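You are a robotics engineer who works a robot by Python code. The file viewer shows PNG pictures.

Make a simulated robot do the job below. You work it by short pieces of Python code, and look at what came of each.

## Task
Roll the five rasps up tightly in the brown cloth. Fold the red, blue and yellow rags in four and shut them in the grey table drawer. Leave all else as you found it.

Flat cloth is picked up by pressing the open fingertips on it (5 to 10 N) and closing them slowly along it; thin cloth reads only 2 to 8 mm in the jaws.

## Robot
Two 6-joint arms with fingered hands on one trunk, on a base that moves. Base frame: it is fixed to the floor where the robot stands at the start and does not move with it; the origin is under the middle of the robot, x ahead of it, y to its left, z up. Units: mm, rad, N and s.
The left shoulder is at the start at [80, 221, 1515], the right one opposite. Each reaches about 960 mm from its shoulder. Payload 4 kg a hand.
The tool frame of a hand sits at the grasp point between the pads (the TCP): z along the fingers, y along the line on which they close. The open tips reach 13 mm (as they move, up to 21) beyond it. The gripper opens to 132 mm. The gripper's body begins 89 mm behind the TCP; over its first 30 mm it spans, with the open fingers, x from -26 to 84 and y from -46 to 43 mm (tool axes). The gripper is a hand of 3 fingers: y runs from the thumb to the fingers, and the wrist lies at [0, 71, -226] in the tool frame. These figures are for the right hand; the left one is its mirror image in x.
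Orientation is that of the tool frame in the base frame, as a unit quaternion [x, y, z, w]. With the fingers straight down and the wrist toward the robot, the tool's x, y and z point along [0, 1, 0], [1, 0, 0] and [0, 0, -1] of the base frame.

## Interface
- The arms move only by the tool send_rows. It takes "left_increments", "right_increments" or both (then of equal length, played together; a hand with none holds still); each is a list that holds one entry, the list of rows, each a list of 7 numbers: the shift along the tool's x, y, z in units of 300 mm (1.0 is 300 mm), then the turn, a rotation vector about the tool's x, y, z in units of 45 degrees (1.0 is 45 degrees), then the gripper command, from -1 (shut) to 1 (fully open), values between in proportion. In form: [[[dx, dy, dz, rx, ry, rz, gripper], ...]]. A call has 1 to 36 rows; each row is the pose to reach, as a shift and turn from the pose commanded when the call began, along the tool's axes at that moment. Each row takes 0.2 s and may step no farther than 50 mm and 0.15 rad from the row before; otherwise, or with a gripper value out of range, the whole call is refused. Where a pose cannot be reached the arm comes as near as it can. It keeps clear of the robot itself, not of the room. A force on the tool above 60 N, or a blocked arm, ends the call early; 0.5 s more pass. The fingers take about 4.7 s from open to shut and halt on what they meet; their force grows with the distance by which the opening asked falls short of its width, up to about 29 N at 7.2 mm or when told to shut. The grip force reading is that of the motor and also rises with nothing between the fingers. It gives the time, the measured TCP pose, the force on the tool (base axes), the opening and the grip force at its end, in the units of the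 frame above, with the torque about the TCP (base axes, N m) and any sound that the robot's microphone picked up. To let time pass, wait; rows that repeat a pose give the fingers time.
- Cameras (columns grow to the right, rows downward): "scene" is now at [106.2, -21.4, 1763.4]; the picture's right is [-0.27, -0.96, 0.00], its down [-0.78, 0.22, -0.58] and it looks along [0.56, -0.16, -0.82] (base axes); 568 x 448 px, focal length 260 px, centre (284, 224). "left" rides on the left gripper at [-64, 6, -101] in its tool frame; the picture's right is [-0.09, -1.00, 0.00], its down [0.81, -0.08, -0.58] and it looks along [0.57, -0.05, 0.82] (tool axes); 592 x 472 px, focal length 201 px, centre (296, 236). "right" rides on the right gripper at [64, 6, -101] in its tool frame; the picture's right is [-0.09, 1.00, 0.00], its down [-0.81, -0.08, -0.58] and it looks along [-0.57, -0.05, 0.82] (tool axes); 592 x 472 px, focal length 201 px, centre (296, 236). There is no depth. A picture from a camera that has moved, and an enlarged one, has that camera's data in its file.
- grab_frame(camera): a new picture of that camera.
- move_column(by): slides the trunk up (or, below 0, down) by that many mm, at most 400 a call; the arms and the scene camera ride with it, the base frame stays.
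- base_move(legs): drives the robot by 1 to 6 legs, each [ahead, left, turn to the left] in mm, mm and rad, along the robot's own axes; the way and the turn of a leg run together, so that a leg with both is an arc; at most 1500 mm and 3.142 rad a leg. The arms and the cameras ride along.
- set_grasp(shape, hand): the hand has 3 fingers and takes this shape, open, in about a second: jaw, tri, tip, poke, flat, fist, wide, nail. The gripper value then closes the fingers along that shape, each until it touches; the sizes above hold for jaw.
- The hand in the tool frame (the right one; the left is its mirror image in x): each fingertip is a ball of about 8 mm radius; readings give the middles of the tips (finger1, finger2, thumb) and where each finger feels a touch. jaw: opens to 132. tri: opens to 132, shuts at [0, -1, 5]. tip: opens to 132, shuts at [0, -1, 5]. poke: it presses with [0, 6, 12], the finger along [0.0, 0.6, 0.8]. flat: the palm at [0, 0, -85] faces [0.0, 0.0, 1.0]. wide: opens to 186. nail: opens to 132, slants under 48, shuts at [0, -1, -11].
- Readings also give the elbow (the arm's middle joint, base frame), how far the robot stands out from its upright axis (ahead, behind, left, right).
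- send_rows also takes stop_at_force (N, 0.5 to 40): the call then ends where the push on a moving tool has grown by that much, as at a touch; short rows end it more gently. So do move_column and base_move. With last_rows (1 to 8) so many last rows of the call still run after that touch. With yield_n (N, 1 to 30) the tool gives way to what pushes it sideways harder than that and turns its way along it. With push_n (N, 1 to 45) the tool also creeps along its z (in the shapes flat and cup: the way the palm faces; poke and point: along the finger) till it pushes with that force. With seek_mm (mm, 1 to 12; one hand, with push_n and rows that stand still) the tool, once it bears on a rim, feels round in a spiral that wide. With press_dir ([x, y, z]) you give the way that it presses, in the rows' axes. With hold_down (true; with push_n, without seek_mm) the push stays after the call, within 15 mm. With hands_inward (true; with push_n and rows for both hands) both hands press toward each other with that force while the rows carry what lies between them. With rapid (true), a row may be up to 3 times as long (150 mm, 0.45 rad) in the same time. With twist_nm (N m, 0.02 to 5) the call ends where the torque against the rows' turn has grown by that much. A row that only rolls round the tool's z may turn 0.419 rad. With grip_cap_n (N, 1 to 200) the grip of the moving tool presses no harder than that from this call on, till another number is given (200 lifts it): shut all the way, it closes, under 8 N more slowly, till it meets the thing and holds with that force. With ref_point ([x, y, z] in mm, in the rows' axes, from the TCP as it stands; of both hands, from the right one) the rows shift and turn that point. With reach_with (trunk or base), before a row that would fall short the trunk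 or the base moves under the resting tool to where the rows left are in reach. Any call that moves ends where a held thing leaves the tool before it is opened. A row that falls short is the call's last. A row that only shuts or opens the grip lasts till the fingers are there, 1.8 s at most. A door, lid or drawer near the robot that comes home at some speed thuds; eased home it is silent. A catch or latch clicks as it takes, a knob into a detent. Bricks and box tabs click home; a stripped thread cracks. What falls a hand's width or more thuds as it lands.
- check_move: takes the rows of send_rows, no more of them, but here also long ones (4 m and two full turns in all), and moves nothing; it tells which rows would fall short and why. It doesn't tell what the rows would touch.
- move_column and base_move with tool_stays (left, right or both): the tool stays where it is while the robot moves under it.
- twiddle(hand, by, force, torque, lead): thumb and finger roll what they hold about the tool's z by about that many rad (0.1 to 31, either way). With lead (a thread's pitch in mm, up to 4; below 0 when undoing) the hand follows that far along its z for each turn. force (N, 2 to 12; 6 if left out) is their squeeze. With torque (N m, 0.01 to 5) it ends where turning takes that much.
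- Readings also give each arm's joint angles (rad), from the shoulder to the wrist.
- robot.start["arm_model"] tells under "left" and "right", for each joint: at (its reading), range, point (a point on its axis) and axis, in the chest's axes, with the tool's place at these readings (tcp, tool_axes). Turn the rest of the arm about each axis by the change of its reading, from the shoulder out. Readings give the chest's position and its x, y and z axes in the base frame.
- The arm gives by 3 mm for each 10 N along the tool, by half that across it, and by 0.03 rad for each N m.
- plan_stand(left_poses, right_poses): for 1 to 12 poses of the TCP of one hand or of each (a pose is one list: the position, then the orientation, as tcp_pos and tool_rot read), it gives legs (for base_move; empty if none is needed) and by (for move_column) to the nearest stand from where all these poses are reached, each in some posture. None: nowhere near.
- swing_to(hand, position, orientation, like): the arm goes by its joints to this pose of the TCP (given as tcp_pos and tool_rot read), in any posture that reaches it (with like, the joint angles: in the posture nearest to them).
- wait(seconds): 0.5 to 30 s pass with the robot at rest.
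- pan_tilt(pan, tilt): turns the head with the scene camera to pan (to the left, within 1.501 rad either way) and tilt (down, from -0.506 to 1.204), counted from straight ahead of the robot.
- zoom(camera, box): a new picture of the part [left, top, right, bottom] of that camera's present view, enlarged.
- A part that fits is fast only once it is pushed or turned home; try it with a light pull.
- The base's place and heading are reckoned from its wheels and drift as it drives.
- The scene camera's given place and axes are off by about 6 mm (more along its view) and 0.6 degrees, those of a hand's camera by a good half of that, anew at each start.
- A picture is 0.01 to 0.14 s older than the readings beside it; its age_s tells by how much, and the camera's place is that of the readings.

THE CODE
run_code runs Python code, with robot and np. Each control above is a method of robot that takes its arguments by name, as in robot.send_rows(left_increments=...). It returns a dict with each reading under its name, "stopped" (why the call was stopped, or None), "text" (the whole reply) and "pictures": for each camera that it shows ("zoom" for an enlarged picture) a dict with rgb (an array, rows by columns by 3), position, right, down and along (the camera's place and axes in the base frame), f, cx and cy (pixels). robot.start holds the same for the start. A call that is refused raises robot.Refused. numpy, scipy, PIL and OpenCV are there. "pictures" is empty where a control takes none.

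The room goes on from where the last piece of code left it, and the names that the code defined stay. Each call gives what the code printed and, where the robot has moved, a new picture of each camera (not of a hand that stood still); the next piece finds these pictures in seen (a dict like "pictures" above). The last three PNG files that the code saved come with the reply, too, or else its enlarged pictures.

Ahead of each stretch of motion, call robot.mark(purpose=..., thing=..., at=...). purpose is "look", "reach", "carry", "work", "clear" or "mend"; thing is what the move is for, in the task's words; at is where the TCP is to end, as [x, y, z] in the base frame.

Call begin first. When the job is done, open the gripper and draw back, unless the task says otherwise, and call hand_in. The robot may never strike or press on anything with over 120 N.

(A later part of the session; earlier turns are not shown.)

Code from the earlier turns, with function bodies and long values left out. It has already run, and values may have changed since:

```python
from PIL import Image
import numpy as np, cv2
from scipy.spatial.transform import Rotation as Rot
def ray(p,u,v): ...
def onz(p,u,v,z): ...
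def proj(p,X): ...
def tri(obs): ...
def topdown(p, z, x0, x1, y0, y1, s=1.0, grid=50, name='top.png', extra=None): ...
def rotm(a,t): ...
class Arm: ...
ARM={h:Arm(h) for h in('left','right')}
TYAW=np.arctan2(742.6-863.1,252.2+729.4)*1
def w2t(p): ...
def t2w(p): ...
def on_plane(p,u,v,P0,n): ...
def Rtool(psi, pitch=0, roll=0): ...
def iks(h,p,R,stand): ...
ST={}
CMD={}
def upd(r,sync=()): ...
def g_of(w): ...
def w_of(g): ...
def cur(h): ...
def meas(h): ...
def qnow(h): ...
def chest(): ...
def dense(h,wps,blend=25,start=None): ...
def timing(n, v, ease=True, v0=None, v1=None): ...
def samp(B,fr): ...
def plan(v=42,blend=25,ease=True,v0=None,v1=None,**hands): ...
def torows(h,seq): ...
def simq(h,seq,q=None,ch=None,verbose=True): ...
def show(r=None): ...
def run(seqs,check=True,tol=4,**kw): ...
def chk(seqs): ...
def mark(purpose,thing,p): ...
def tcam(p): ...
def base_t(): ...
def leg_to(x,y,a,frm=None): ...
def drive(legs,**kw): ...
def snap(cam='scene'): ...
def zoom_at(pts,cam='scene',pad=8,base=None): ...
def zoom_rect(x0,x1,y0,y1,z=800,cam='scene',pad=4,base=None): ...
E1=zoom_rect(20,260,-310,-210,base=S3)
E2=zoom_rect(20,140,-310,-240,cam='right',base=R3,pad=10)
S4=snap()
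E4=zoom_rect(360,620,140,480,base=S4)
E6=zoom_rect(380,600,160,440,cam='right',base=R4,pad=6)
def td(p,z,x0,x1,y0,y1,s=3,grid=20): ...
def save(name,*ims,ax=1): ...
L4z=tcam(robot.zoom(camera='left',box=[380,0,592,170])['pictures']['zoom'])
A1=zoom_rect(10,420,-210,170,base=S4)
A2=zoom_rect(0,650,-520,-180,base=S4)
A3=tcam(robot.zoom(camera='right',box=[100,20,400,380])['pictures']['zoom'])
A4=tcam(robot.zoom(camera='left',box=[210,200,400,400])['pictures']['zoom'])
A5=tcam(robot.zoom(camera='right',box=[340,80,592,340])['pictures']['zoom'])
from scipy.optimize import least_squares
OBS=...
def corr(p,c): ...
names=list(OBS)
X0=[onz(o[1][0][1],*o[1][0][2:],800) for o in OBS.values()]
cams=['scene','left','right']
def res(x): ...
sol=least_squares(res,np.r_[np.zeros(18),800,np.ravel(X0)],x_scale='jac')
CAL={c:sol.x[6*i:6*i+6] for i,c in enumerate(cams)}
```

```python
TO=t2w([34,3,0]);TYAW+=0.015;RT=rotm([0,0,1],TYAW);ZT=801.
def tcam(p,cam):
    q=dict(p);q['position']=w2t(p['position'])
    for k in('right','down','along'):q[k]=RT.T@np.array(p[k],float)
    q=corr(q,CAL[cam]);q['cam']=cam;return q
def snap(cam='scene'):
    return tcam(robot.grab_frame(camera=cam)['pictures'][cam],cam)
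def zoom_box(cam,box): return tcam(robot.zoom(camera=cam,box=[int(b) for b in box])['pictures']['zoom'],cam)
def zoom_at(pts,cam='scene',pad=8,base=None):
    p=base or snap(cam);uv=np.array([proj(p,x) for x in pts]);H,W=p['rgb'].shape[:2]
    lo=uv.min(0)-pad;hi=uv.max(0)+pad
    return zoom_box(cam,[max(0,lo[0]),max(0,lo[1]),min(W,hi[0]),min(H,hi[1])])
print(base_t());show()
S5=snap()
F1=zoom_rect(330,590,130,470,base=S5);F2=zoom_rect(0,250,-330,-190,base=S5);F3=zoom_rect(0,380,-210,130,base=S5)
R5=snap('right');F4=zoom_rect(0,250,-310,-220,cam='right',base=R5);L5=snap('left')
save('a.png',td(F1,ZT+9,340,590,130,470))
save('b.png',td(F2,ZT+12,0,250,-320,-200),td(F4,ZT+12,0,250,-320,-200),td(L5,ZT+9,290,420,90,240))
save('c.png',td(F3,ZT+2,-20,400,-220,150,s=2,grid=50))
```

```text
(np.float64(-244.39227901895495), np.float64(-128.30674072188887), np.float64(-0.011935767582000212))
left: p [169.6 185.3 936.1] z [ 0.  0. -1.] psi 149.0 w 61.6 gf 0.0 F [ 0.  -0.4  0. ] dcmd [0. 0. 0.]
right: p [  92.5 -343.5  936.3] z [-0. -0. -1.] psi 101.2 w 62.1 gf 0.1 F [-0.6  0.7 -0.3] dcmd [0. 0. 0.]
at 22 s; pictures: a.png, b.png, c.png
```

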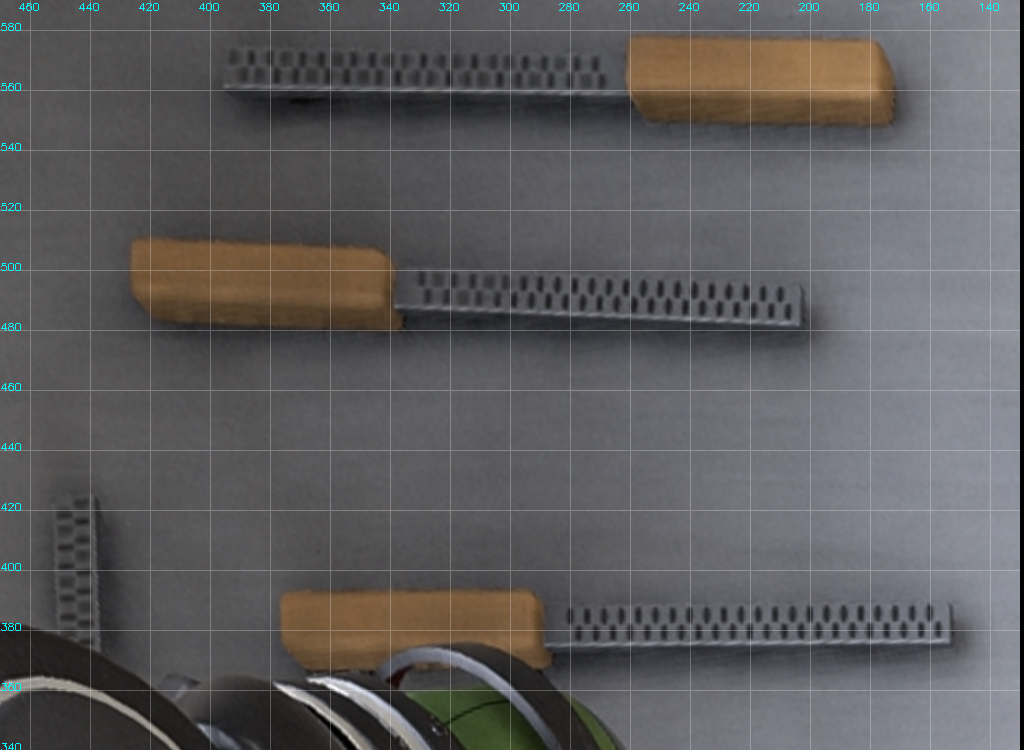

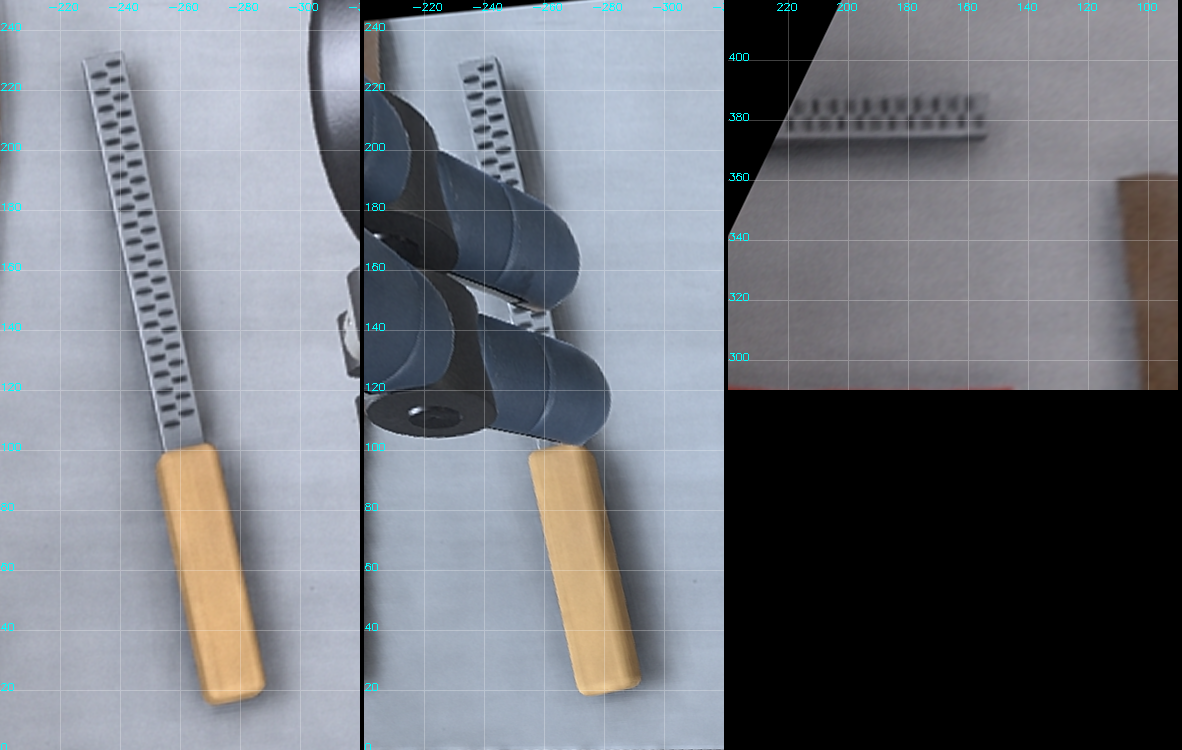

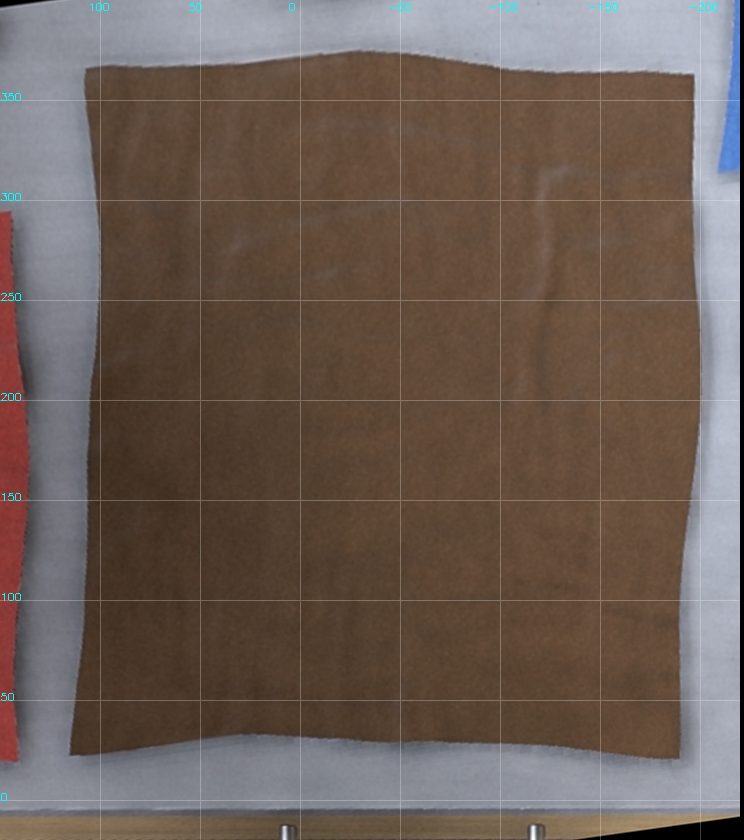

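```python
gC=np.array([381,309,ZT+14.5]);RC=Rtool(180.6)
gE=np.array([81,-267.3,ZT+14.5]);RE=Rtool(101.6)
up=lambda p,d:np.array(p,float)+[0,0,d]
print([np.round(q,2).tolist() for q in iks('left',[146,3,850],Rtool(180),(-244,-128,1421))],[np.round(q,2).tolist() for q in iks('left',[168,3,850],Rtool(180),(-244,-128,1270))])
print([np.round(q,2).tolist() for q in iks('right',[168,-89,850],Rtool(180),(-244,-128,1421))])
print([np.round(q,2).tolist() for q in iks('left',gC,RC,(-244,-128,1421))])
mark('reach','rasps',up(gC,30))
sq=plan(left=[(up(gC,75)+[-25,-15,0],RC,46),(up(gC,30),RC,46)],right=[(up(gE,70),RE,46),(up(gE,30),RE,46)],blend=40)
r=run(sq);show(r);print(ST['left_fingertips'],ST['right_fingertips'])
L=snap('left');R=snap('right')
save('a.png',td(L,ZT+13,330,440,260,400,s=4),td(R,ZT+13,10,150,-320,-210,s=4))
```

```text
[[-0.36, -0.33, 2.07, -0.26, -1.09, -2.74]] [[-0.33, -0.14, 2.37, -0.21, -1.57, -2.88]]
[[-0.78, -0.03, 1.8, -0.49, -1.27, -2.34], [-0.78, -0.03, 1.8, 2.65, 1.27, 0.8]]
[[0.42, 0.4, 1.13, 0.33, -0.91, 2.61], [0.42, 0.4, 1.13, -2.81, 0.91, -0.53]]
  left: rows 9 err 0.0 margins [1.4  1.03 0.42 2.31 0.44 0.34] maxdq 0.16 elbowz 1044 qend [ 0.45  0.39  1.24  0.32 -1.    2.63]
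  right: rows 9 err 7.4 margins [1.27 0.87 0.29 2.09 0.   1.25] maxdq 0.07 elbowz 1049 qend [-0.6  -0.27  2.01 -0.69 -1.95 -1.38]
Traceback (most recent call last):
  File "code22", line 10, in <module>
    r=run(sq);show(r);print(ST['left_fingertips'],ST['right_fingertips'])
  File "code8", line 80, in run
    if simq(h,s)[0]>tol: raise RuntimeError('unreachable in model '+h)
                         ^^^^^^^^^^^^^^^^^^^^^^^^^^^^^^^^^^^^^^^^^^^^^
RuntimeError: unreachable in model right
at 22 s; pictures: none, as the robot has not moved
```

```python
RC=Rtool(180.6,0,-4)
print([np.round(q,2).tolist() for q in iks('left',[146,3,850],Rtool(180,0,-4),(-244,-128,1421))],[np.round(q,2).tolist() for q in iks('left',[168,3,850],Rtool(180,0,-4),(-244,-128,1340))])
sq=plan(left=[(up(gC,75)+[-25,-15,0],RC,46),(up(gC,30),RC,46)],right=[(up(gE,62)+[0,-25,0],RE,46),(up(gE,30),RE,46)],blend=40)
r=run(sq);show(r);print(ST['left_fingertips'],ST['right_fingertips'])
L=snap('left');R=snap('right')
save('a.png',td(L,ZT+13,330,440,260,400,s=4),td(R,ZT+13,10,150,-320,-210,s=4))
```

```text
[[-0.41, -0.31, 2.06, -0.35, -1.13, -2.7], [-0.41, -0.31, 2.06, 2.8, 1.13, 0.44]] [[-0.38, -0.21, 2.22, -0.3, -1.37, -2.82], [-0.38, -0.21, 2.22, 2.84, 1.37, 0.32]]
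  left: rows 9 err 0.0 margins [1.4  1.02 0.42 2.31 0.44 0.32] maxdq 0.15 elbowz 1044 qend [ 0.42  0.37  1.27  0.24 -0.98  2.65]
  right: rows 9 err 0.0 margins [1.27 0.86 0.29 2.1  0.03 1.24] maxdq 0.06 elbowz 1050 qend [-0.6  -0.27  2.01 -0.7  -1.95 -1.38]
left: p [381.1 309.  844.8] z [-0.    0.07 -1.  ] psi -179.5 w 45.9 gf 0.1 F [ 0.  -0.1  0.4] dcmd [ 0.1 -0.  -0.7]
right: p [  80.5 -267.1  844.6] z [-0.   -0.01 -1.  ] psi 101.6 w 46.3 gf 0.1 F [0.7 0.1 0.3] dcmd [-0.5  0.2 -0.9]
t 23.8 stopped None
   | left joints allow a turn about the tool's z of: [1.92, -0.175]
   | right joints allow a turn about the tool's z of: [0.0, -1.571]
   | stops so far: 1
[[-12.0, 30.7, 5.0], [11.9, 30.7, 5.9], [-0.2, -32.0, 4.3]] [[12.0, 31.1, 5.0], [-13.1, 30.8, 5.1], [0.6, -32.4, 4.0]]
at 24 s; pictures: scene, right, left, a.png
```

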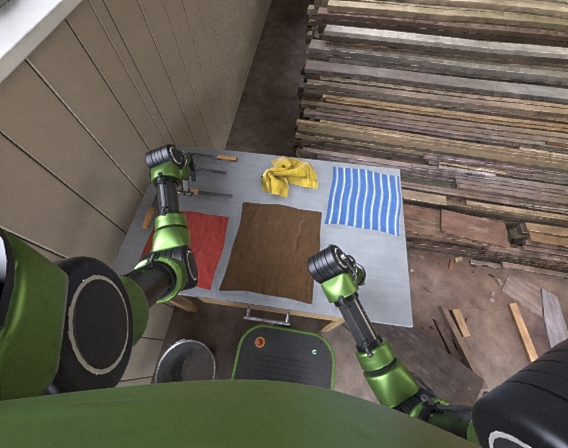

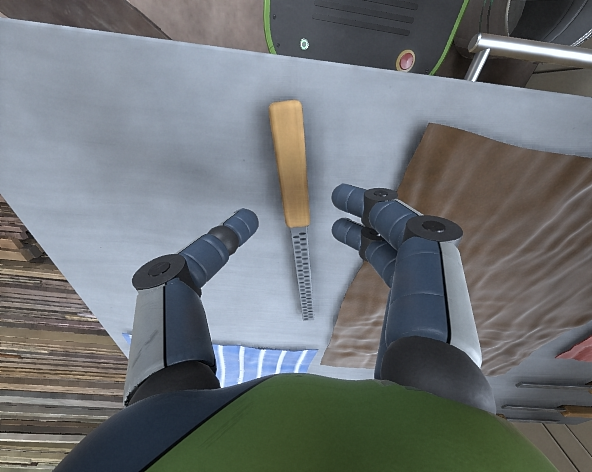

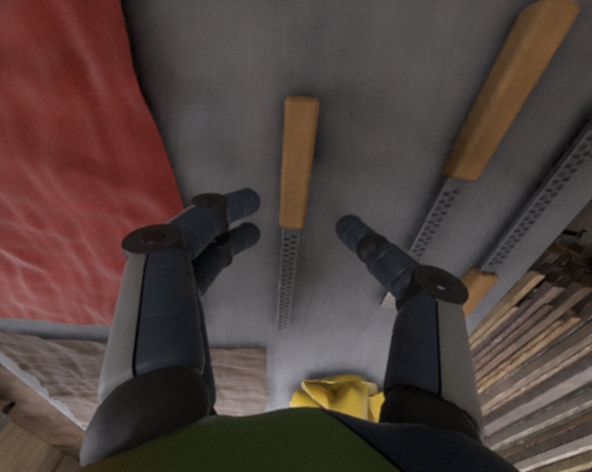

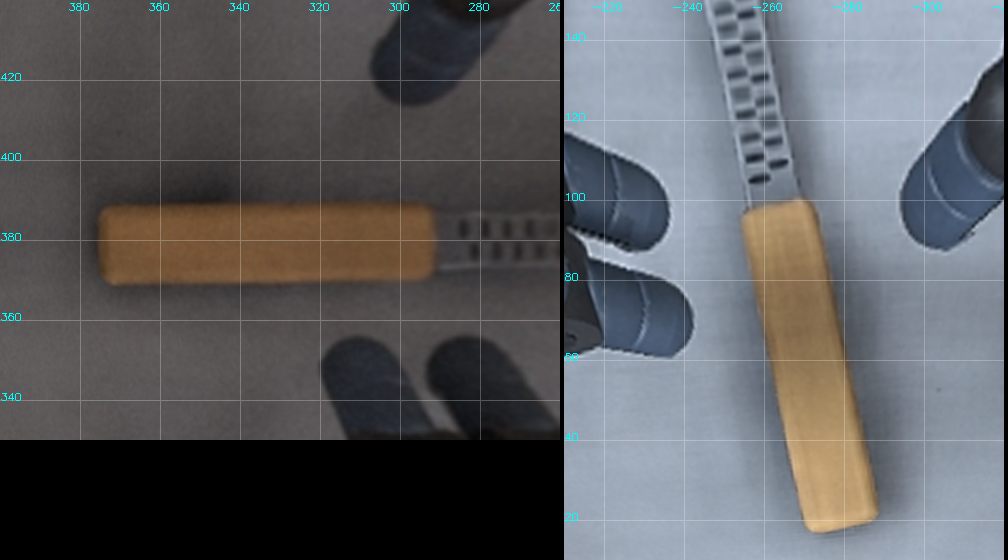

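```python
gC=np.array([380,311,ZT+15]);gE=np.array([80,-267.5,ZT+14.3])
mark('reach','rasps',gC)
r=run(plan(left=[(gC,RC,36)],right=[(gE,RE,36)],v=10),stop_at_force=5);show(r)
def hold(n,**w):
    return {h:[(cur(h)[0],cur(h)[1],x)]*n for h,x in w.items()}
if not r['stopped']:
    r=run(hold(2,left=0,right=0),check=False,grip_cap_n=16);show(r);print(ST['left_fingertips'],ST['right_fingertips'])
```

```text
left: rows 6 err 0.1 margins [1.44 1.52 1.14 2.6  1.04 0.36] maxdq 0.03 elbowz 1085 qend [ 0.43  0.38  1.18  0.26 -0.89  2.62]
  right: rows 6 err 0.0 margins [1.27 0.88 0.56 2.17 0.06 1.63] maxdq 0.02 elbowz 1050 qend [-0.6  -0.27  1.93 -0.67 -1.88 -1.32]
left: p [380.7 311.  816. ] z [ 0.    0.07 -1.  ] psi -179.5 w 35.8 gf 0.0 F [0. 0. 1.] dcmd [ 0.7 -0.   0. ]
right: p [  80.2 -267.5  814.6] z [-0.01 -0.   -1.  ] psi 101.6 w 35.8 gf 0.1 F [ 1.2 -0.4  0.4] dcmd [ 0.2  0.  -0.7]
t 25.7 stopped None
   | left_touch: [-, [16.1, 26.6, 15.1], -]
   | left joints allow a turn about the tool's z of: [1.745, -0.175]
   | right joints allow a turn about the tool's z of: [0.175, -1.571]
   | stops so far: 1
left: p [380.3 311.2 815.3] z [-0.    0.07 -1.  ] psi -179.5 w 17.5 gf 16.0 F [-0.3 -0.4  1.7] dcmd [ 0.3  0.2 -0.7]
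right: p [  79.9 -267.4  814.3] z [-0.01 -0.   -1.  ] psi 101.6 w 17.1 gf 15.5 F [0.7 0.3 0.8] dcmd [-0.1  0.1 -1. ]
t 27.5 stopped None
   | left_mean force: [-0.3, -0.26, 1.71]
   | left_touch: [[-11.7, 11.2, 4.7], [11.7, 11.5, 6.9], [0.6, -9.2, 3.4]]
   | right_mean force: [0.89, -0.42, 0.86]
   | right_touch: [[11.3, 11.7, 5.4], [-13.1, 10.6, 5.2], [0.9, -8.6, 3.0]]
   | left joints allow a turn about the tool's z of: [1.745, -0.175]
   | right joints allow a turn about the tool's z of: [0.175, -1.571]
   | stops so far: 1
[[-11.6, 16.5, 6.0], [12.9, 16.4, 4.9], [-0.2, -15.0, 2.7]] [[12.0, 16.2, 5.6], [-12.8, 17.2, 5.3], [-0.2, -15.3, 3.7]]
at 28 s; pictures: scene, right, left
```

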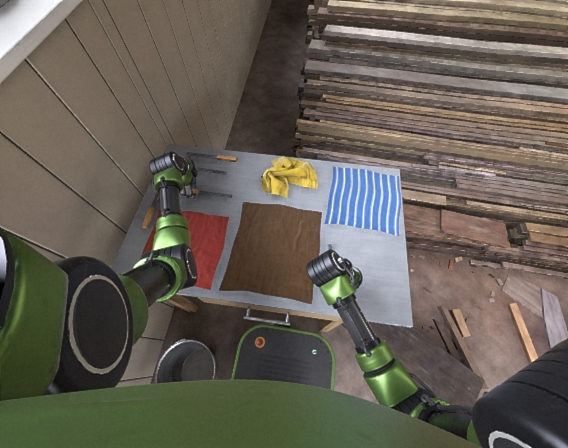

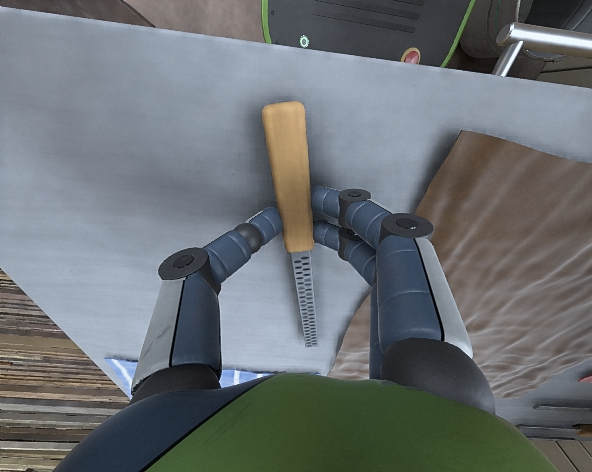

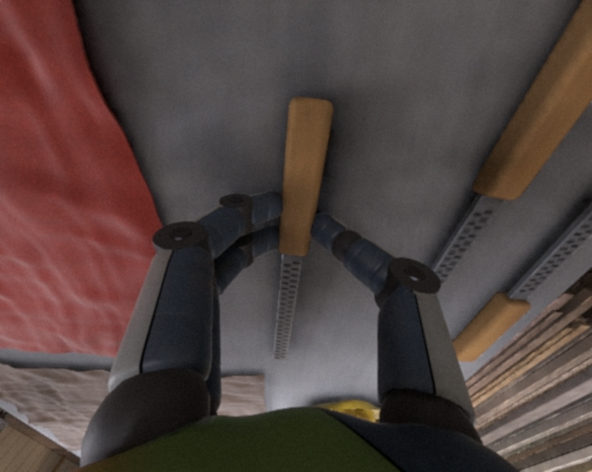

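```python
XS1,XS2,YC=146,168,-43
pE=np.array([XS2+1,YC-46,ZT+17])
mark('carry','rasps',pE)
sq=plan(left=[(up(gC,50),RC),(gC+[-40,-50,110],RC)],right=[(up(gE,35),RE),(up(pE,45)+[-15,-30,0],Rtool(172)),(up(pE,12),Rtool(180))],blend=30)
r=run(sq);show(r)
r=run(plan(right=[(up(pE,-2),None)],v=5),stop_at_force=3);show(r)
def swing_sim(h,q0,q1,held=None,n=11):
    a=ARM[h];c,Rc=chest()
    for t in np.linspace(0,1,n):
        p,R=a.fk(q0+(q1-q0)*t);p=w2t(Rc@p+c);R=RT.T@Rc@R
        print(round(t,1),np.round(p),np.round(R[:,2],2),None if held is None else np.round(p+R@held))
def ik_here(h,p,R):
    c,Rc=chest();return ARM[h].allik(Rc.T@(t2w(p)-c),Rc.T@RT@R)
RP=Rtool(180,-5,-4);pC=np.array([XS1+1,YC+46,ZT+22])
s=ik_here('left',up(pC,70),RP);print(s)
swing_sim('left',qnow('left'),[q for q in s if q[3]>2][0],held=np.array([156,0,0]))
```

```text
left: rows 14 err 0.1 margins [1.44 1.39 0.87 2.6  0.76 0.22] maxdq 0.05 elbowz 1065 qend [ 0.36  0.24  1.7   0.17 -1.25  2.78]
  right: rows 14 err 0.0 margins [1.07 0.88 0.55 2.15 0.07 0.7 ] maxdq 0.10 elbowz 1045 qend [-0.8  -0.02  1.73 -0.5  -1.22 -2.3 ]
left: p [340.4 261.5 924.8] z [-0.    0.07 -1.  ] psi -179.5 w 17.5 gf 15.7 F [ 0.  -0.1 -0.7] dcmd [ 0.4  0.5 -1.2]
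right: p [168.8 -88.8 829.7] z [-0. -0. -1.] psi 180.0 w 16.6 gf 15.4 F [ 0.7 -0.5 -0.5] dcmd [-0.2  0.2 -0.3]
t 31.3 stopped None
   | left_touch: [[-11.4, 10.5, 4.8], [12.8, 11.3, 3.6], [-0.2, -8.9, 3.1]]
   | right_touch: [[10.6, 9.9, 5.4], [-12.0, 11.1, 5.1], [0.6, -9.0, 4.6]]
   | left joints allow a turn about the tool's z of: [1.396, -0.175]
   | right joints allow a turn about the tool's z of: [1.222, -0.524]
   | stops so far: 1
  right: rows 6 err 0.0 margins [1.07 1.13 0.84 2.35 0.79 0.7 ] maxdq 0.01 elbowz 1046 qend [-0.8  -0.02  1.69 -0.51 -1.18 -2.28]
left: p [340.5 261.2 925.4] z [-0.    0.07 -1.  ] psi -179.5 w 16.7 gf 16.4 F [-0.1  0.2 -0.9] dcmd [ 0.5  0.2 -0.6]
right: p [168.7 -88.3 815.1] z [-0. -0. -1.] psi 180.0 w 16.6 gf 15.8 F [ 0.2 -0.4 -0.5] dcmd [-0.3  0.7 -0.9]
t 32.9 stopped None
   | left_touch: [[-11.3, 9.4, 5.0], [12.3, 11.1, 5.0], [-0.1, -9.3, 3.9]]
   | right_touch: [[10.9, 9.4, 5.0], [-12.6, 10.4, 5.3], [0.1, -8.9, 4.2]]
   | right joints allow a turn about the tool's z of: [1.396, -0.524]
   | stops so far: 1
[array([-0.42, -0.37,  2.21, -0.39, -1.15, -2.7 ]), array([-0.42, -0.37,  2.21,  2.75,  1.15,  0.44])]
0.0 [338. 262. 926.] [ 0.    0.07 -1.  ] [340. 107. 915.]
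0.1 [394. 194. 947.] [ 0.31  0.02 -0.95] [359.  43. 933.]
0.2 [429. 130. 988.] [ 0.58 -0.06 -0.82] [379. -16. 964.]
0.3 [ 443.   84. 1037.] [ 0.77 -0.12 -0.63] [ 396.  -62. 1007.]
0.4 [ 439.   61. 1077.] [ 0.88 -0.11 -0.46] [ 407.  -89. 1052.]
0.5 [ 423.   59. 1095.] [ 0.93 -0.03 -0.38] [ 412.  -96. 1082.]
0.6 [ 398.   65. 1082.] [ 0.91  0.06 -0.41] [ 409.  -90. 1084.]
0.7 [ 362.   67. 1042.] [ 0.82  0.12 -0.55] [ 391.  -86. 1052.]
0.8 [310.  55. 987.] [ 0.65  0.13 -0.75] [347. -96. 994.]
0.9 [238.  31. 932.] [ 0.4   0.1  -0.91] [ 267. -123.  929.]
1.0 [147.   3. 893.] [ 0.09  0.07 -0.99] [ 148. -153.  882.]
at 33 s; pictures: scene, right, left
```

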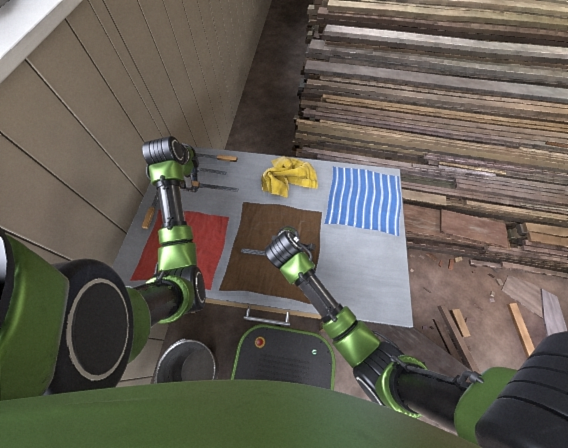

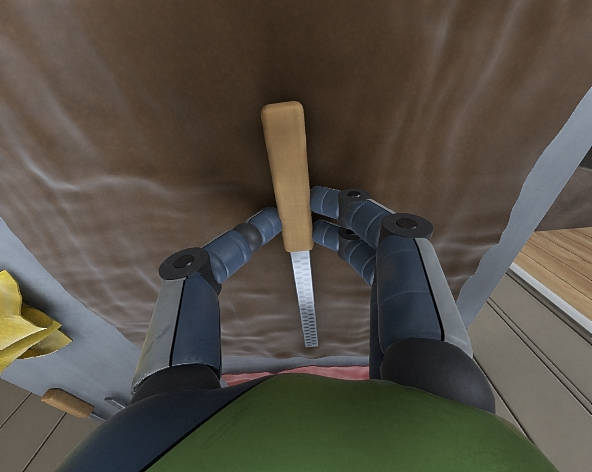

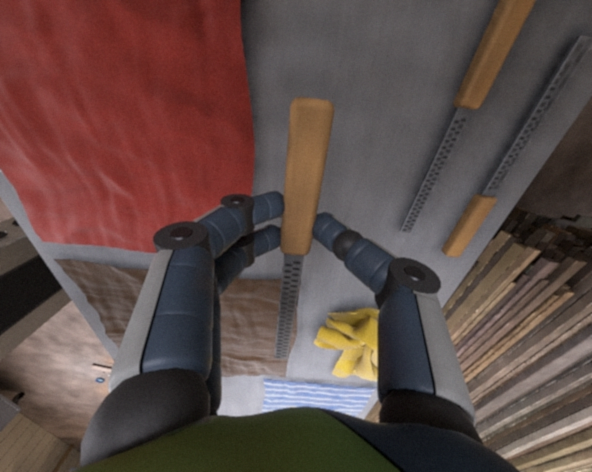

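```python
park_r=np.array([205,-275,935.])
mark('clear','rasps',park_r)
p0=cur('right')[0]
sq=plan(right=[(up(p0,50),None,40),(park_r,Rtool(165),62)],blend=30)
sq['right']=hold(1,right=30)['right']+sq['right']
r=run(sq);show(r)
def swing(h,p,R,sel):
    s=[q for q in ik_here(h,p,R) if sel(q)];q=s[0]
    r=upd(robot.swing_to(hand=h,position=[float(x) for x in t2w(p)],orientation=[float(x) for x in Rot.from_matrix(RT@R).as_quat()],like=[float(x) for x in np.insert(q,2,0)]))
    CMD[h][0]=t2w(p);CMD[h][1]=RT@R;show(r);print(ST[h+'_joint angles']);return r
mark('carry','rasps',pC)
r=swing('left',up(pC,45),RP,lambda q:q[3]>2)
L=snap('left');S=snap();G=zoom_rect(90,230,-200,120,base=S)
save('a.png',td(G,ZT+11,100,220,-190,100,s=3),td(L,ZT+11,100,220,-190,100,s=3),ax=0)
```

```text
right: rows 10 err 0.0 margins [1.07 1.03 0.42 2.35 0.59 0.37] maxdq 0.09 elbowz 1045 qend [-0.32 -0.12  2.14 -0.36 -1.42 -2.63]
left: p [340.4 260.9 925.6] z [ 0.    0.07 -1.  ] psi -179.5 w 16.7 gf 15.7 F [-0.2  0.2 -0.7] dcmd [ 0.4 -0.1 -0.4]
right: p [ 205.  -275.   934.4] z [ 0.  0. -1.] psi 164.9 w 61.2 gf 0.1 F [0.2 0.7 0.7] dcmd [-0.   0.  -0.6]
t 36.3 stopped None
   | left_touch: [[-11.0, 9.7, 5.0], [12.2, 10.7, 4.6], [0.0, -8.5, 3.8]]
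   | right joints allow a turn about the tool's z of: [1.047, -0.349]
   | stops so far: 1
Traceback (most recent call last):
  File "code26", line 13, in <module>
    r=swing('left',up(pC,45),RP,lambda q:q[3]>2)
  File "code26", line 10, in swing
    r=upd(robot.swing_to(hand=h,position=[float(x) for x in t2w(p)],orientation=[float(x) for x in Rot.from_matrix(RT@R).as_quat()],like=[float(x) for x in np.insert(q,2,0)]))
          ~~~~~~~~~~~~~~^^^^^^^^^^^^^^^^^^^^^^^^^^^^^^^^^^^^^^^^^^^^^^^^^^^^^^^^^^^^^^^^^^^^^^^^^^^^^^^^^^^^^^^^^^^^^^^^^^^^^^^^^^^^^^^^^^^^^^^^^^^^^^^^^^^^^^^^^^^^^^^^^^^^^^
Refused: it found no way there; nothing moved
at 36 s; pictures: scene, right
```

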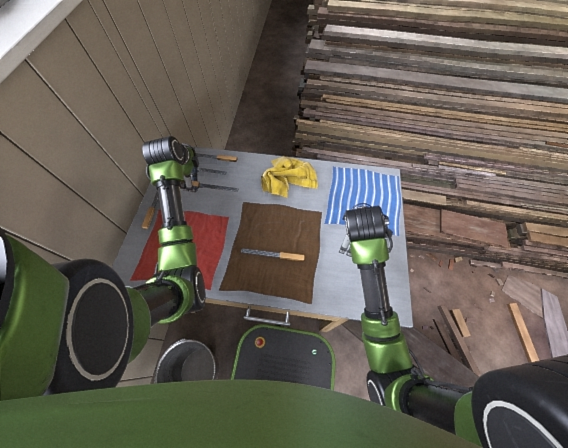

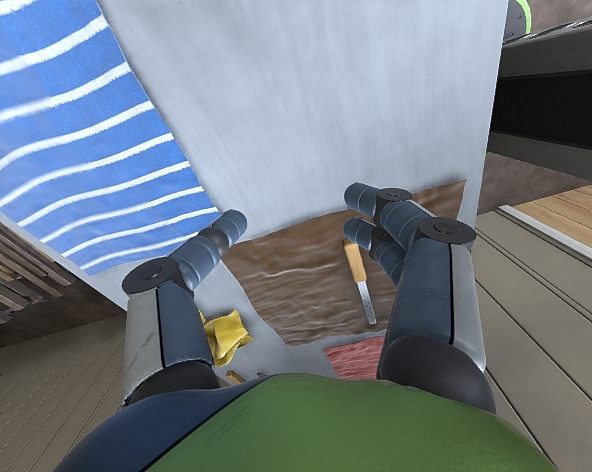

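```python
def flip_way(h,q0,q1,n=400,pull=0.0):
    """poses (table frame) of a joint-space way that passes the straight wrist with joint 5 at rest"""
    a=ARM[h];c,Rc=chest();out=[]
    t=np.linspace(0,1,n);j6=q0[4]+(q1[4]-q0[4])*t
    w=1-np.exp(-(j6/0.28)**2);s=np.cumsum(w);s=(s-s[0])/(s[-1]-s[0])
    for ti,si,j in zip(t,s,j6):
        q=q0+(q1-q0)*ti;q[3]=q0[3]+(q1[3]-q0[3])*si
        q[5]=(q0[3]+q0[5])+((q1[3]+q1[5])-(q0[3]+q0[5]))*ti-q[3]
        p,R=a.fk(q);out.append((w2t(Rc@p+c),RT.T@Rc@R))
    return out
def flip_wps(h,p0,R0_,p1,R1,sel0,sel1,w=None,n=40):
    q0=[q for q in ik_here(h,p0,R0_) if sel0(q)][0];q1=[q for q in ik_here(h,p1,R1) if sel1(q)][0]
    return [(p,R,w) for p,R in flip_way(h,q0,q1,n)[1:-1]]+[(p1,R1,w)]
UN=lambda q:q[4]<0;FL=lambda q:q[4]>0
p0,R0_,_=cur('left')
wp=flip_wps('left',p0,R0_,up(pC,60),RP,UN,FL)+[(up(pC,22),RP)]
sq=plan(left=wp,blend=10,v=44)
chk(sq)
Q=np.array(simq('left',sq['left'],verbose=False)[1]);print(np.c_[Q,[s[0] for s in sq['left']]])
```

```text
left: rows 25 err 0.1 margins [1.45 0.77 0.39 0.12 0.78 0.25] maxdq 0.19 elbowz 1044 qend [-0.42 -0.38  2.07  2.72  1.01  0.5 ]
left hand would fall short: row 13 (row 13: the arm can't take that pose from this posture; short by 11.0 mm and 0.07 rad; another posture of the arm reaches the last pose; with reach_with the robot looks for a place from which the rows are in reach)
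left fingertips at the last pose, as now bent (base frame): [[970.0, -239.0, 839.0], [967.0, -262.0, 837.0], [1000.0, -254.0, 842.0]]
[[   0.35    0.23    1.7     0.21   -1.23    2.75  347.26  252.46  927.39]
 [   0.34    0.22    1.71    0.27   -1.18    2.69  359.91  237.2   930.29]
 [   0.31    0.2     1.73    0.37   -1.11    2.6   377.52  213.96  936.93]
 [   0.29    0.18    1.74    0.47   -1.03    2.51  394.09  189.64  946.45]
 [   0.26    0.16    1.76    0.58   -0.96    2.41  409.22  164.72  959.03]
 [   0.24    0.14    1.77    0.69   -0.87    2.3   422.5   139.54  975.14]
 [   0.21    0.12    1.79    0.81   -0.78    2.19  433.38  115.1   994.63]
 [   0.18    0.09    1.81    0.95   -0.69    2.06  441.3    92.6  1017.12]
 [   0.14    0.06    1.84    1.1    -0.57    1.92  445.66   73.23 1042.09]
 [   0.1     0.03    1.86    1.27   -0.44    1.77  445.42   59.64 1066.23]
 [   0.04   -0.01    1.89    1.43   -0.28    1.62  438.93   53.52 1083.55]
 [  -0.02   -0.06    1.93    1.51   -0.09    1.57  425.74   54.51 1085.88]
 [  -0.08   -0.11    1.97    1.53    0.1     1.57  407.65   58.99 1081.77]
 [  -0.14   -0.16    2.01    1.64    0.27    1.48  385.98   65.05 1069.56]
 [  -0.19   -0.2     2.04    1.81    0.43    1.32  362.34   68.31 1044.97]
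 [  -0.23   -0.23    2.06    1.97    0.55    1.17  337.6    66.45 1015.77]
 [  -0.27   -0.25    2.09    2.12    0.66    1.04  311.73   60.55  987.28]
 [  -0.3    -0.28    2.11    2.25    0.75    0.91  284.18   51.87  960.81]
 [  -0.33   -0.3     2.12    2.37    0.84    0.8   255.58   41.6   937.81]
 [  -0.36   -0.32    2.14    2.48    0.92    0.7   225.94   30.57  918.06]
 [  -0.38   -0.34    2.16    2.59    1.      0.6   196.14   19.66  902.12]
 [  -0.4    -0.36    2.17    2.69    1.07    0.51  165.87    9.19  889.5 ]
 [  -0.42   -0.37    2.16    2.74    1.1     0.46  147.45    3.15  877.25]
 [  -0.42   -0.38    2.11    2.73    1.04    0.49  147.      3.    855.92]
 [  -0.42   -0.38    2.07    2.72    1.01    0.5   147.      3.    845.  ]]
at 36 s; pictures: scene
```

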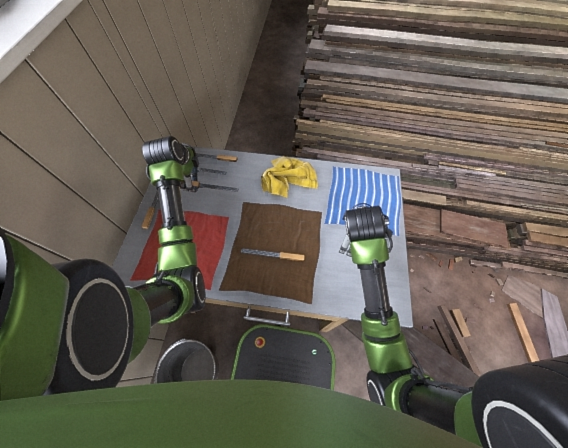

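```python
def ck(sq):
    args={h+'_increments':[torows(h,s[:36])] for h,s in sq.items()}
    r=robot.check_move(**args);return r['text'].split('\nleft fingertips')[0].split('\nright fingertips')[0]
for v in (46,41,38,34,30):
    sq=plan(left=wp,blend=10,v=v);Q=np.array(simq('left',sq['left'],verbose=False)[1])
    i=np.argmax(Q[:,4]>0);print(v,len(Q),i+1,Q[i-2:i+2,4],Q[i-2:i+2,3],ck(sq))
```

```text
46 24 12 [-0.38 -0.2   0.    0.2 ] [1.34 1.48 1.49 1.57] every row is in reach
41 27 14 [-0.26 -0.09  0.08  0.25] [1.45 1.51 1.52 1.61] every row is in reach
38 29 15 [-0.25 -0.09  0.07  0.23] [1.46 1.51 1.52 1.6 ] every row is in reach
34 32 17 [-0.16 -0.01  0.13  0.27] [1.5  1.5  1.54 1.63] every row is in reach
30 36 19 [-0.15 -0.02  0.11  0.23] [1.5  1.51 1.53 1.6 ] every row is in reach
at 36 s; pictures: scene
```

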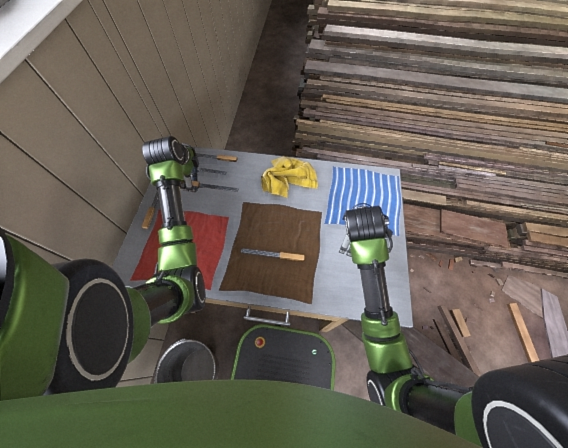

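```python
mark('carry','rasps',pC)
sq=plan(left=wp,blend=10,v=41)
r=run(sq);show(r);print(ST['left_joint angles'])
L=snap('left');S=snap();G=zoom_rect(90,230,-200,120,base=S)
save('a.png',td(G,ZT+11,100,220,-190,100,s=3),td(L,ZT+11,100,220,-190,100,s=3),td(L,ZT+40,100,220,-190,100,s=3),ax=0)
```

```text
left: rows 27 err 0.1 margins [1.45 0.77 0.39 0.12 0.78 0.25] maxdq 0.17 elbowz 1044 qend [-0.42 -0.38  2.07  2.72  1.01  0.5 ]
left: p [147.2   2.4 845. ] z [ 0.09  0.07 -0.99] psi 179.8 w 16.6 gf 16.1 F [ 0.3 -0.1 -0.2] dcmd [ 0.2 -0.6  0. ]
right: p [ 204.9 -274.9  933.9] z [ 0.  0. -1.] psi 165.0 w 61.2 gf 0.0 F [0.2 0.8 1. ] dcmd [-0.1  0.1 -1.1]
t 42.6 stopped None
   | left_touch: [[-11.6, 9.9, 4.5], [12.3, 10.0, 5.4], [0.0, -10.0, 3.9]]
   | left joints allow a turn about the tool's z of: [0.0, -1.571]
   | stops so far: 1
[-0.417, -0.384, 0.0, 2.077, 2.726, 1.011, 0.501]
at 43 s; pictures: scene, left, a.png
```

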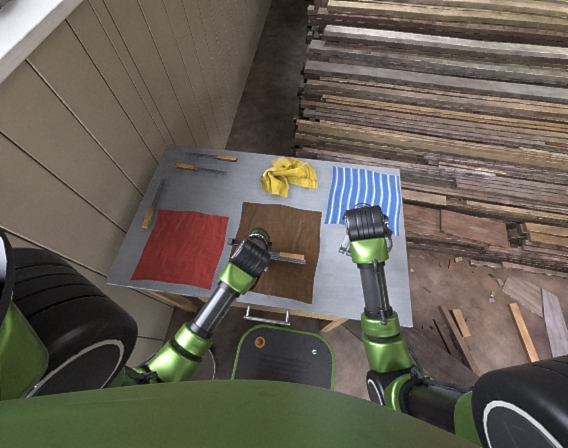

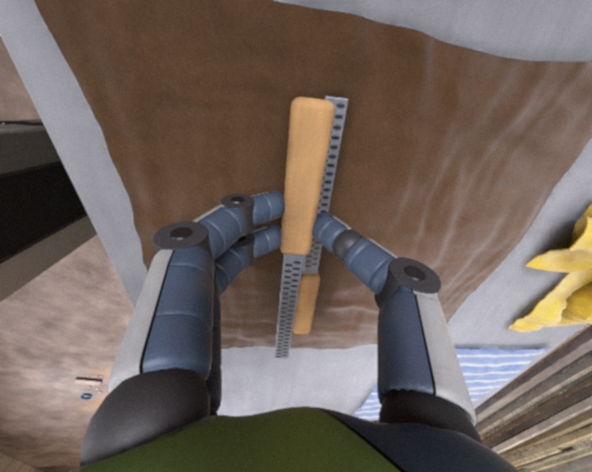

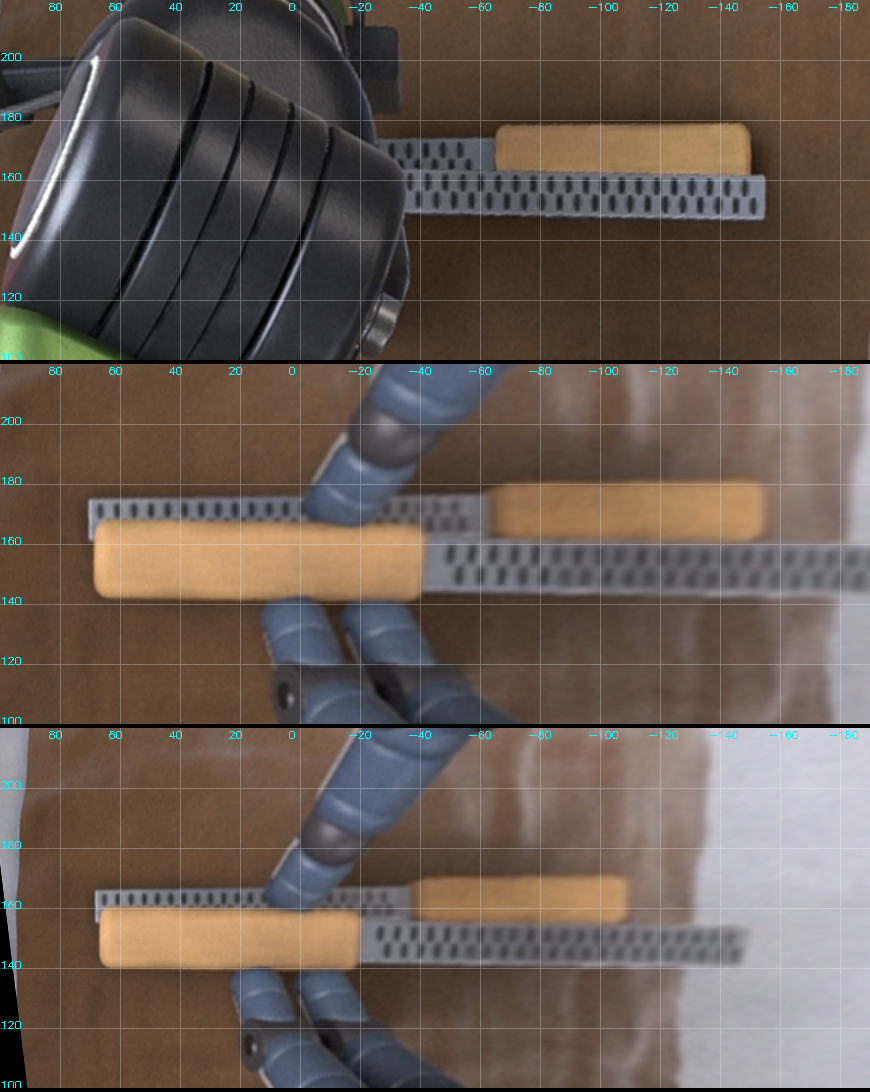

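```python
RP2=Rtool(180,-12,-4);pC=np.array([145.5,4,820.8])
mark('carry','rasps',pC)
r=run(plan(left=[(pC,RP2)],v=10),stop_at_force=3);show(r)
r=run(hold(2,left=28),check=False);show(r)
L=snap('left')
save('a.png',td(L,ZT+13,100,220,-190,100,s=3))
```

```text
left: rows 7 err 0.1 margins [1.4  0.71 0.5  0.15 1.01 2.31] maxdq 0.04 elbowz 1059 qend [-0.46 -0.44  2.01  2.55  0.82  0.69]
left: p [146.2   3.2 820.6] z [ 0.2   0.07 -0.98] psi -180.0 w 16.2 gf 16.0 F [-0.5  0.3  0.1] dcmd [ 0.7 -0.8 -0.2]
right: p [ 204.9 -274.8  933.9] z [ 0.  0. -1.] psi 165.0 w 61.2 gf 0.1 F [0.3 0.5 1.1] dcmd [-0.1  0.2 -1.1]
t 44.6 stopped None
   | left_touch: [[-10.8, 10.1, 5.6], [12.4, 10.3, 5.5], [0.2, -10.3, 4.4]]
   | left joints allow a turn about the tool's z of: [0.175, -1.745]
   | stops so far: 1
left: p [145.7   4.1 820.6] z [ 0.2   0.07 -0.98] psi -180.0 w 28.6 gf 0.2 F [-0.4  0.1  0.6] dcmd [ 0.2  0.1 -0.2]
right: p [ 204.8 -274.8  933.9] z [ 0.  0. -1.] psi 165.0 w 61.2 gf 0.1 F [0.4 0.8 1. ] dcmd [-0.2  0.2 -1.1]
t 46.6 stopped None
   | left_mean force: [-0.5, 0.23, 0.63]
   | right_mean force: [0.52, 0.55, 0.95]
   | left joints allow a turn about the tool's z of: [0.175, -1.745]
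   | stops so far: 1
at 47 s; pictures: scene, left, a.png
```

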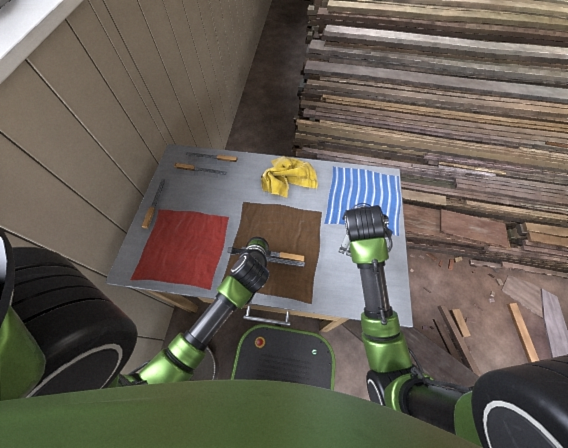

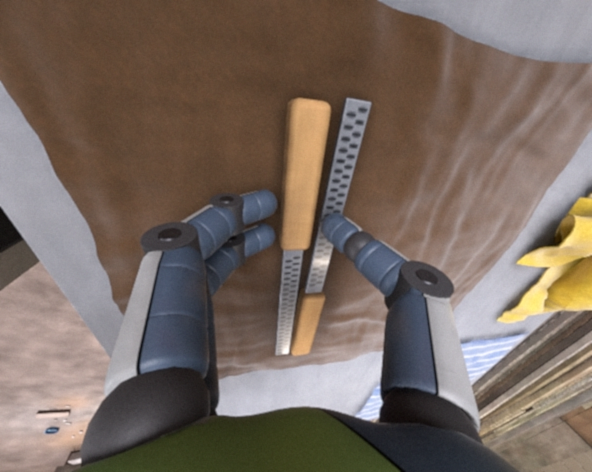

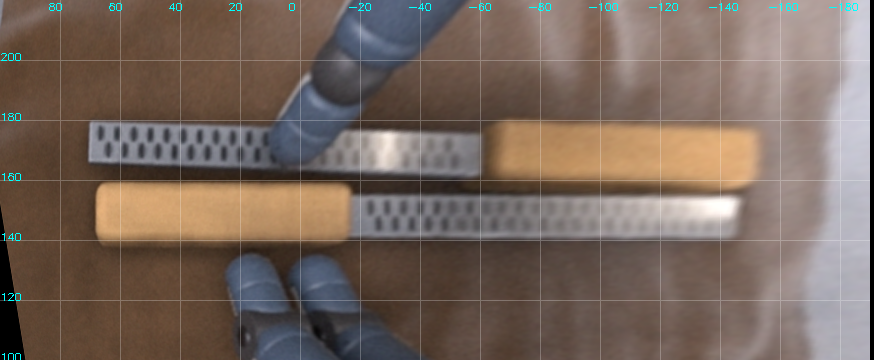

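```python
bx,by,ba=base_t()
def f(h,p,R,sz): return [np.round(q,2).tolist() for q in iks(h,p,R,(bx,by,sz,ba))]
for sz in (1290,1270,1250):
    print(sz,'B',f('left',[493,360,816],Rtool(177.9,0,-6),sz),'\n   A',f('left',[565,241,815],Rtool(179.4),sz),'\n   Bp',f('left',[171,3,830],Rtool(181.5,-2,-6),sz),f('left',[171,3,890],Rtool(181.5,-8,-6),sz),'\n   Ap',f('left',[148,-89,830],Rtool(180,-10),sz),f('left',[148,-89,890],Rtool(180,-10),sz),'\n   R',f('right',park_r,Rtool(165),sz))
S=snap();G=zoom_rect(190,440,400,480,base=S)
save('a.png',td(G,ZT+11,190,440,390,490,s=3))
```

```text
1290 B [[0.41, 0.79, 0.86, 0.24, -0.98, 2.6]] 
   A [[0.24, 1.07, 0.31, 0.23, -0.71, 2.78]] 
   Bp [[-0.41, -0.19, 2.28, -0.37, -1.44, -2.81], [-0.41, -0.19, 2.28, 2.77, 1.44, 0.33]] [[-0.44, -0.18, 2.43, -0.43, -1.51, -2.83], [-0.44, -0.18, 2.43, 2.72, 1.51, 0.31]] 
   Ap [[-0.72, -0.23, 2.28, -0.55, -1.36, -2.49], [-0.72, -0.23, 2.28, 2.59, 1.36, 0.65]] [[-0.72, -0.15, 2.4, -0.53, -1.53, -2.6], [-0.72, -0.15, 2.4, 2.61, 1.53, 0.54]] 
   R [[-0.31, 0.09, 2.36, -0.36, -1.82, -2.79], [-0.31, 0.09, 2.36, 2.78, 1.82, 0.35]]
1270 B [[0.41, 0.79, 0.92, 0.23, -1.04, 2.62]] 
   A [[0.24, 1.0, 0.5, 0.2, -0.83, 2.82]] 
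   Bp [[-0.41, -0.17, 2.32, -0.37, -1.5, -2.83], [-0.41, -0.17, 2.32, 2.77, 1.5, 0.31]] [[-0.44, -0.14, 2.47, -0.43, -1.58, -2.86], [-0.44, -0.14, 2.47, 2.72, 1.58, 0.28]] 
   Ap [[-0.72, -0.21, 2.32, -0.54, -1.41, -2.53], [-0.72, -0.21, 2.32, 2.6, 1.41, 0.61]] [[-0.72, -0.11, 2.43, -0.53, -1.59, -2.64], [-0.72, -0.11, 2.43, 2.61, 1.59, 0.51]] 
   R [[-0.31, 0.14, 2.38, -0.36, -1.88, -2.81], [-0.31, 0.14, 2.38, 2.78, 1.88, 0.33]]
1250 B [[0.41, 0.79, 0.97, 0.22, -1.09, 2.63]] 
   A [[0.24, 0.98, 0.6, 0.19, -0.91, 2.84]] 
   Bp [[-0.41, -0.14, 2.36, -0.37, -1.57, -2.86], [-0.41, -0.14, 2.36, 2.77, 1.57, 0.28]] [[-0.44, -0.09, 2.5, -0.43, -1.65, -2.9], [-0.44, -0.09, 2.5, 2.71, 1.65, 0.25]] 
   Ap [[-0.72, -0.18, 2.36, -0.54, -1.47, -2.56], [-0.72, -0.18, 2.36, 2.6, 1.47, 0.58]] [[-0.72, -0.07, 2.46, -0.54, -1.66, -2.67], [-0.72, -0.07, 2.46, 2.61, 1.66, 0.47]] 
   R [[-0.31, 0.19, 2.4, -0.37, -1.95, -2.84], [-0.31, 0.19, 2.4, 2.77, 1.95, 0.3]]
at 47 s; pictures: a.png
```

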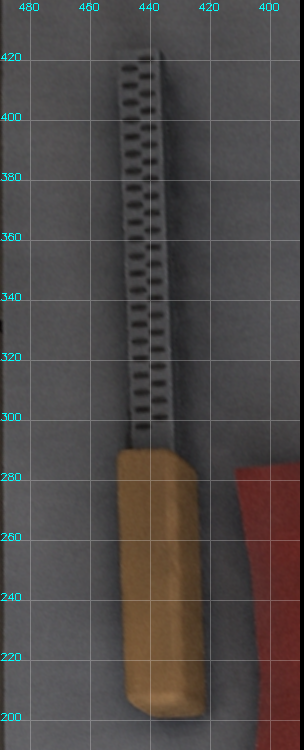

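```python
gB=np.array([493.5,361,816.3]);RB=Rtool(177.9,0,-6)
def try_run(wps,h='left',vs=(42,41,40,39,38,37,36,35,34,33,43,44,45),blend=10,pre=[],**kw):
    for v in vs:
        sq=plan(**{h:wps},blend=blend,v=v);sq[h]=pre+sq[h]
        if len(sq[h])>36:continue
        t=ck(sq)
        if 'every row' in t: return run(sq,**kw)
        print(v,t[:200])
    raise RuntimeError('no way')
p0,R0_,_=cur('left')
mark('reach','rasps',up(gB,35))
p1=up(p0,40)+[4,0,0]
wp=[(p1,R0_,40)]+flip_wps('left',p1,R0_,up(gB,35+146),RB,FL,UN,w=44)
r=try_run(wp);show(r);print(ST['left_joint angles'])
r=upd(robot.move_column(by=-146,tool_stays='right'),('left','right'));show(r);print(ST['chest position'])
L=snap('left');S=snap();G=zoom_rect(90,230,-200,120,base=S)
save('a.png',td(G,ZT+11,120,200,-190,100,s=3),td(L,ZT+13,440,600,240,450,s=3),ax=0)
```

```text
42 left hand would fall short: row 12 (row 12: the arm can't take that pose from this posture; short by 26.0 mm and 0.07 rad; another posture of the arm reaches the last pose; with reach_with the robot l
41 left hand would fall short: row 12 (row 12: the arm can't take that pose from this posture; short by 26.0 mm and 0.07 rad; another posture of the arm reaches the last pose; with reach_with the robot l
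  left: rows 25 err 0.1 margins [1.41 0.71 0.45 0.26 0.89 0.37] maxdq 0.19 elbowz 1044 qend [ 0.42  0.8   0.98  0.23 -1.12  2.63]
left: p [494.  360.2 997. ] z [ 0.    0.1  -0.99] psi 177.9 w 43.7 gf 0.1 F [ 0.1 -0.5 -0.2] dcmd [ 0.5 -0.8 -0.3]
right: p [ 205.  -274.1  934. ] z [ 0.  0. -1.] psi 165.0 w 61.2 gf 0.0 F [0.5 0.3 0.5] dcmd [-0.   0.9 -1. ]
t 53.6 stopped None
   | left joints allow a turn about the tool's z of: [1.047, -0.175]
   | stops so far: 1
[0.422, 0.784, 0.0, 1.016, 0.23, -1.133, 2.634]
left: p [494.2 360.2 851. ] z [ 0.    0.1  -0.99] psi 177.9 w 43.7 gf 0.1 F [-0.1 -0.1 -0.1] dcmd [0. 0. 0.]
right: p [ 205.1 -274.7  935.4] z [ 0.  0. -1.] psi 165.0 w 61.4 gf 0.1 F [-0.5  0.2  1.1] dcmd [0. 0. 0.]
t 56.5 stopped None
   | stops so far: 1
[583.9, -345.6, 1272.4]
at 57 s; pictures: scene, left, a.png
```

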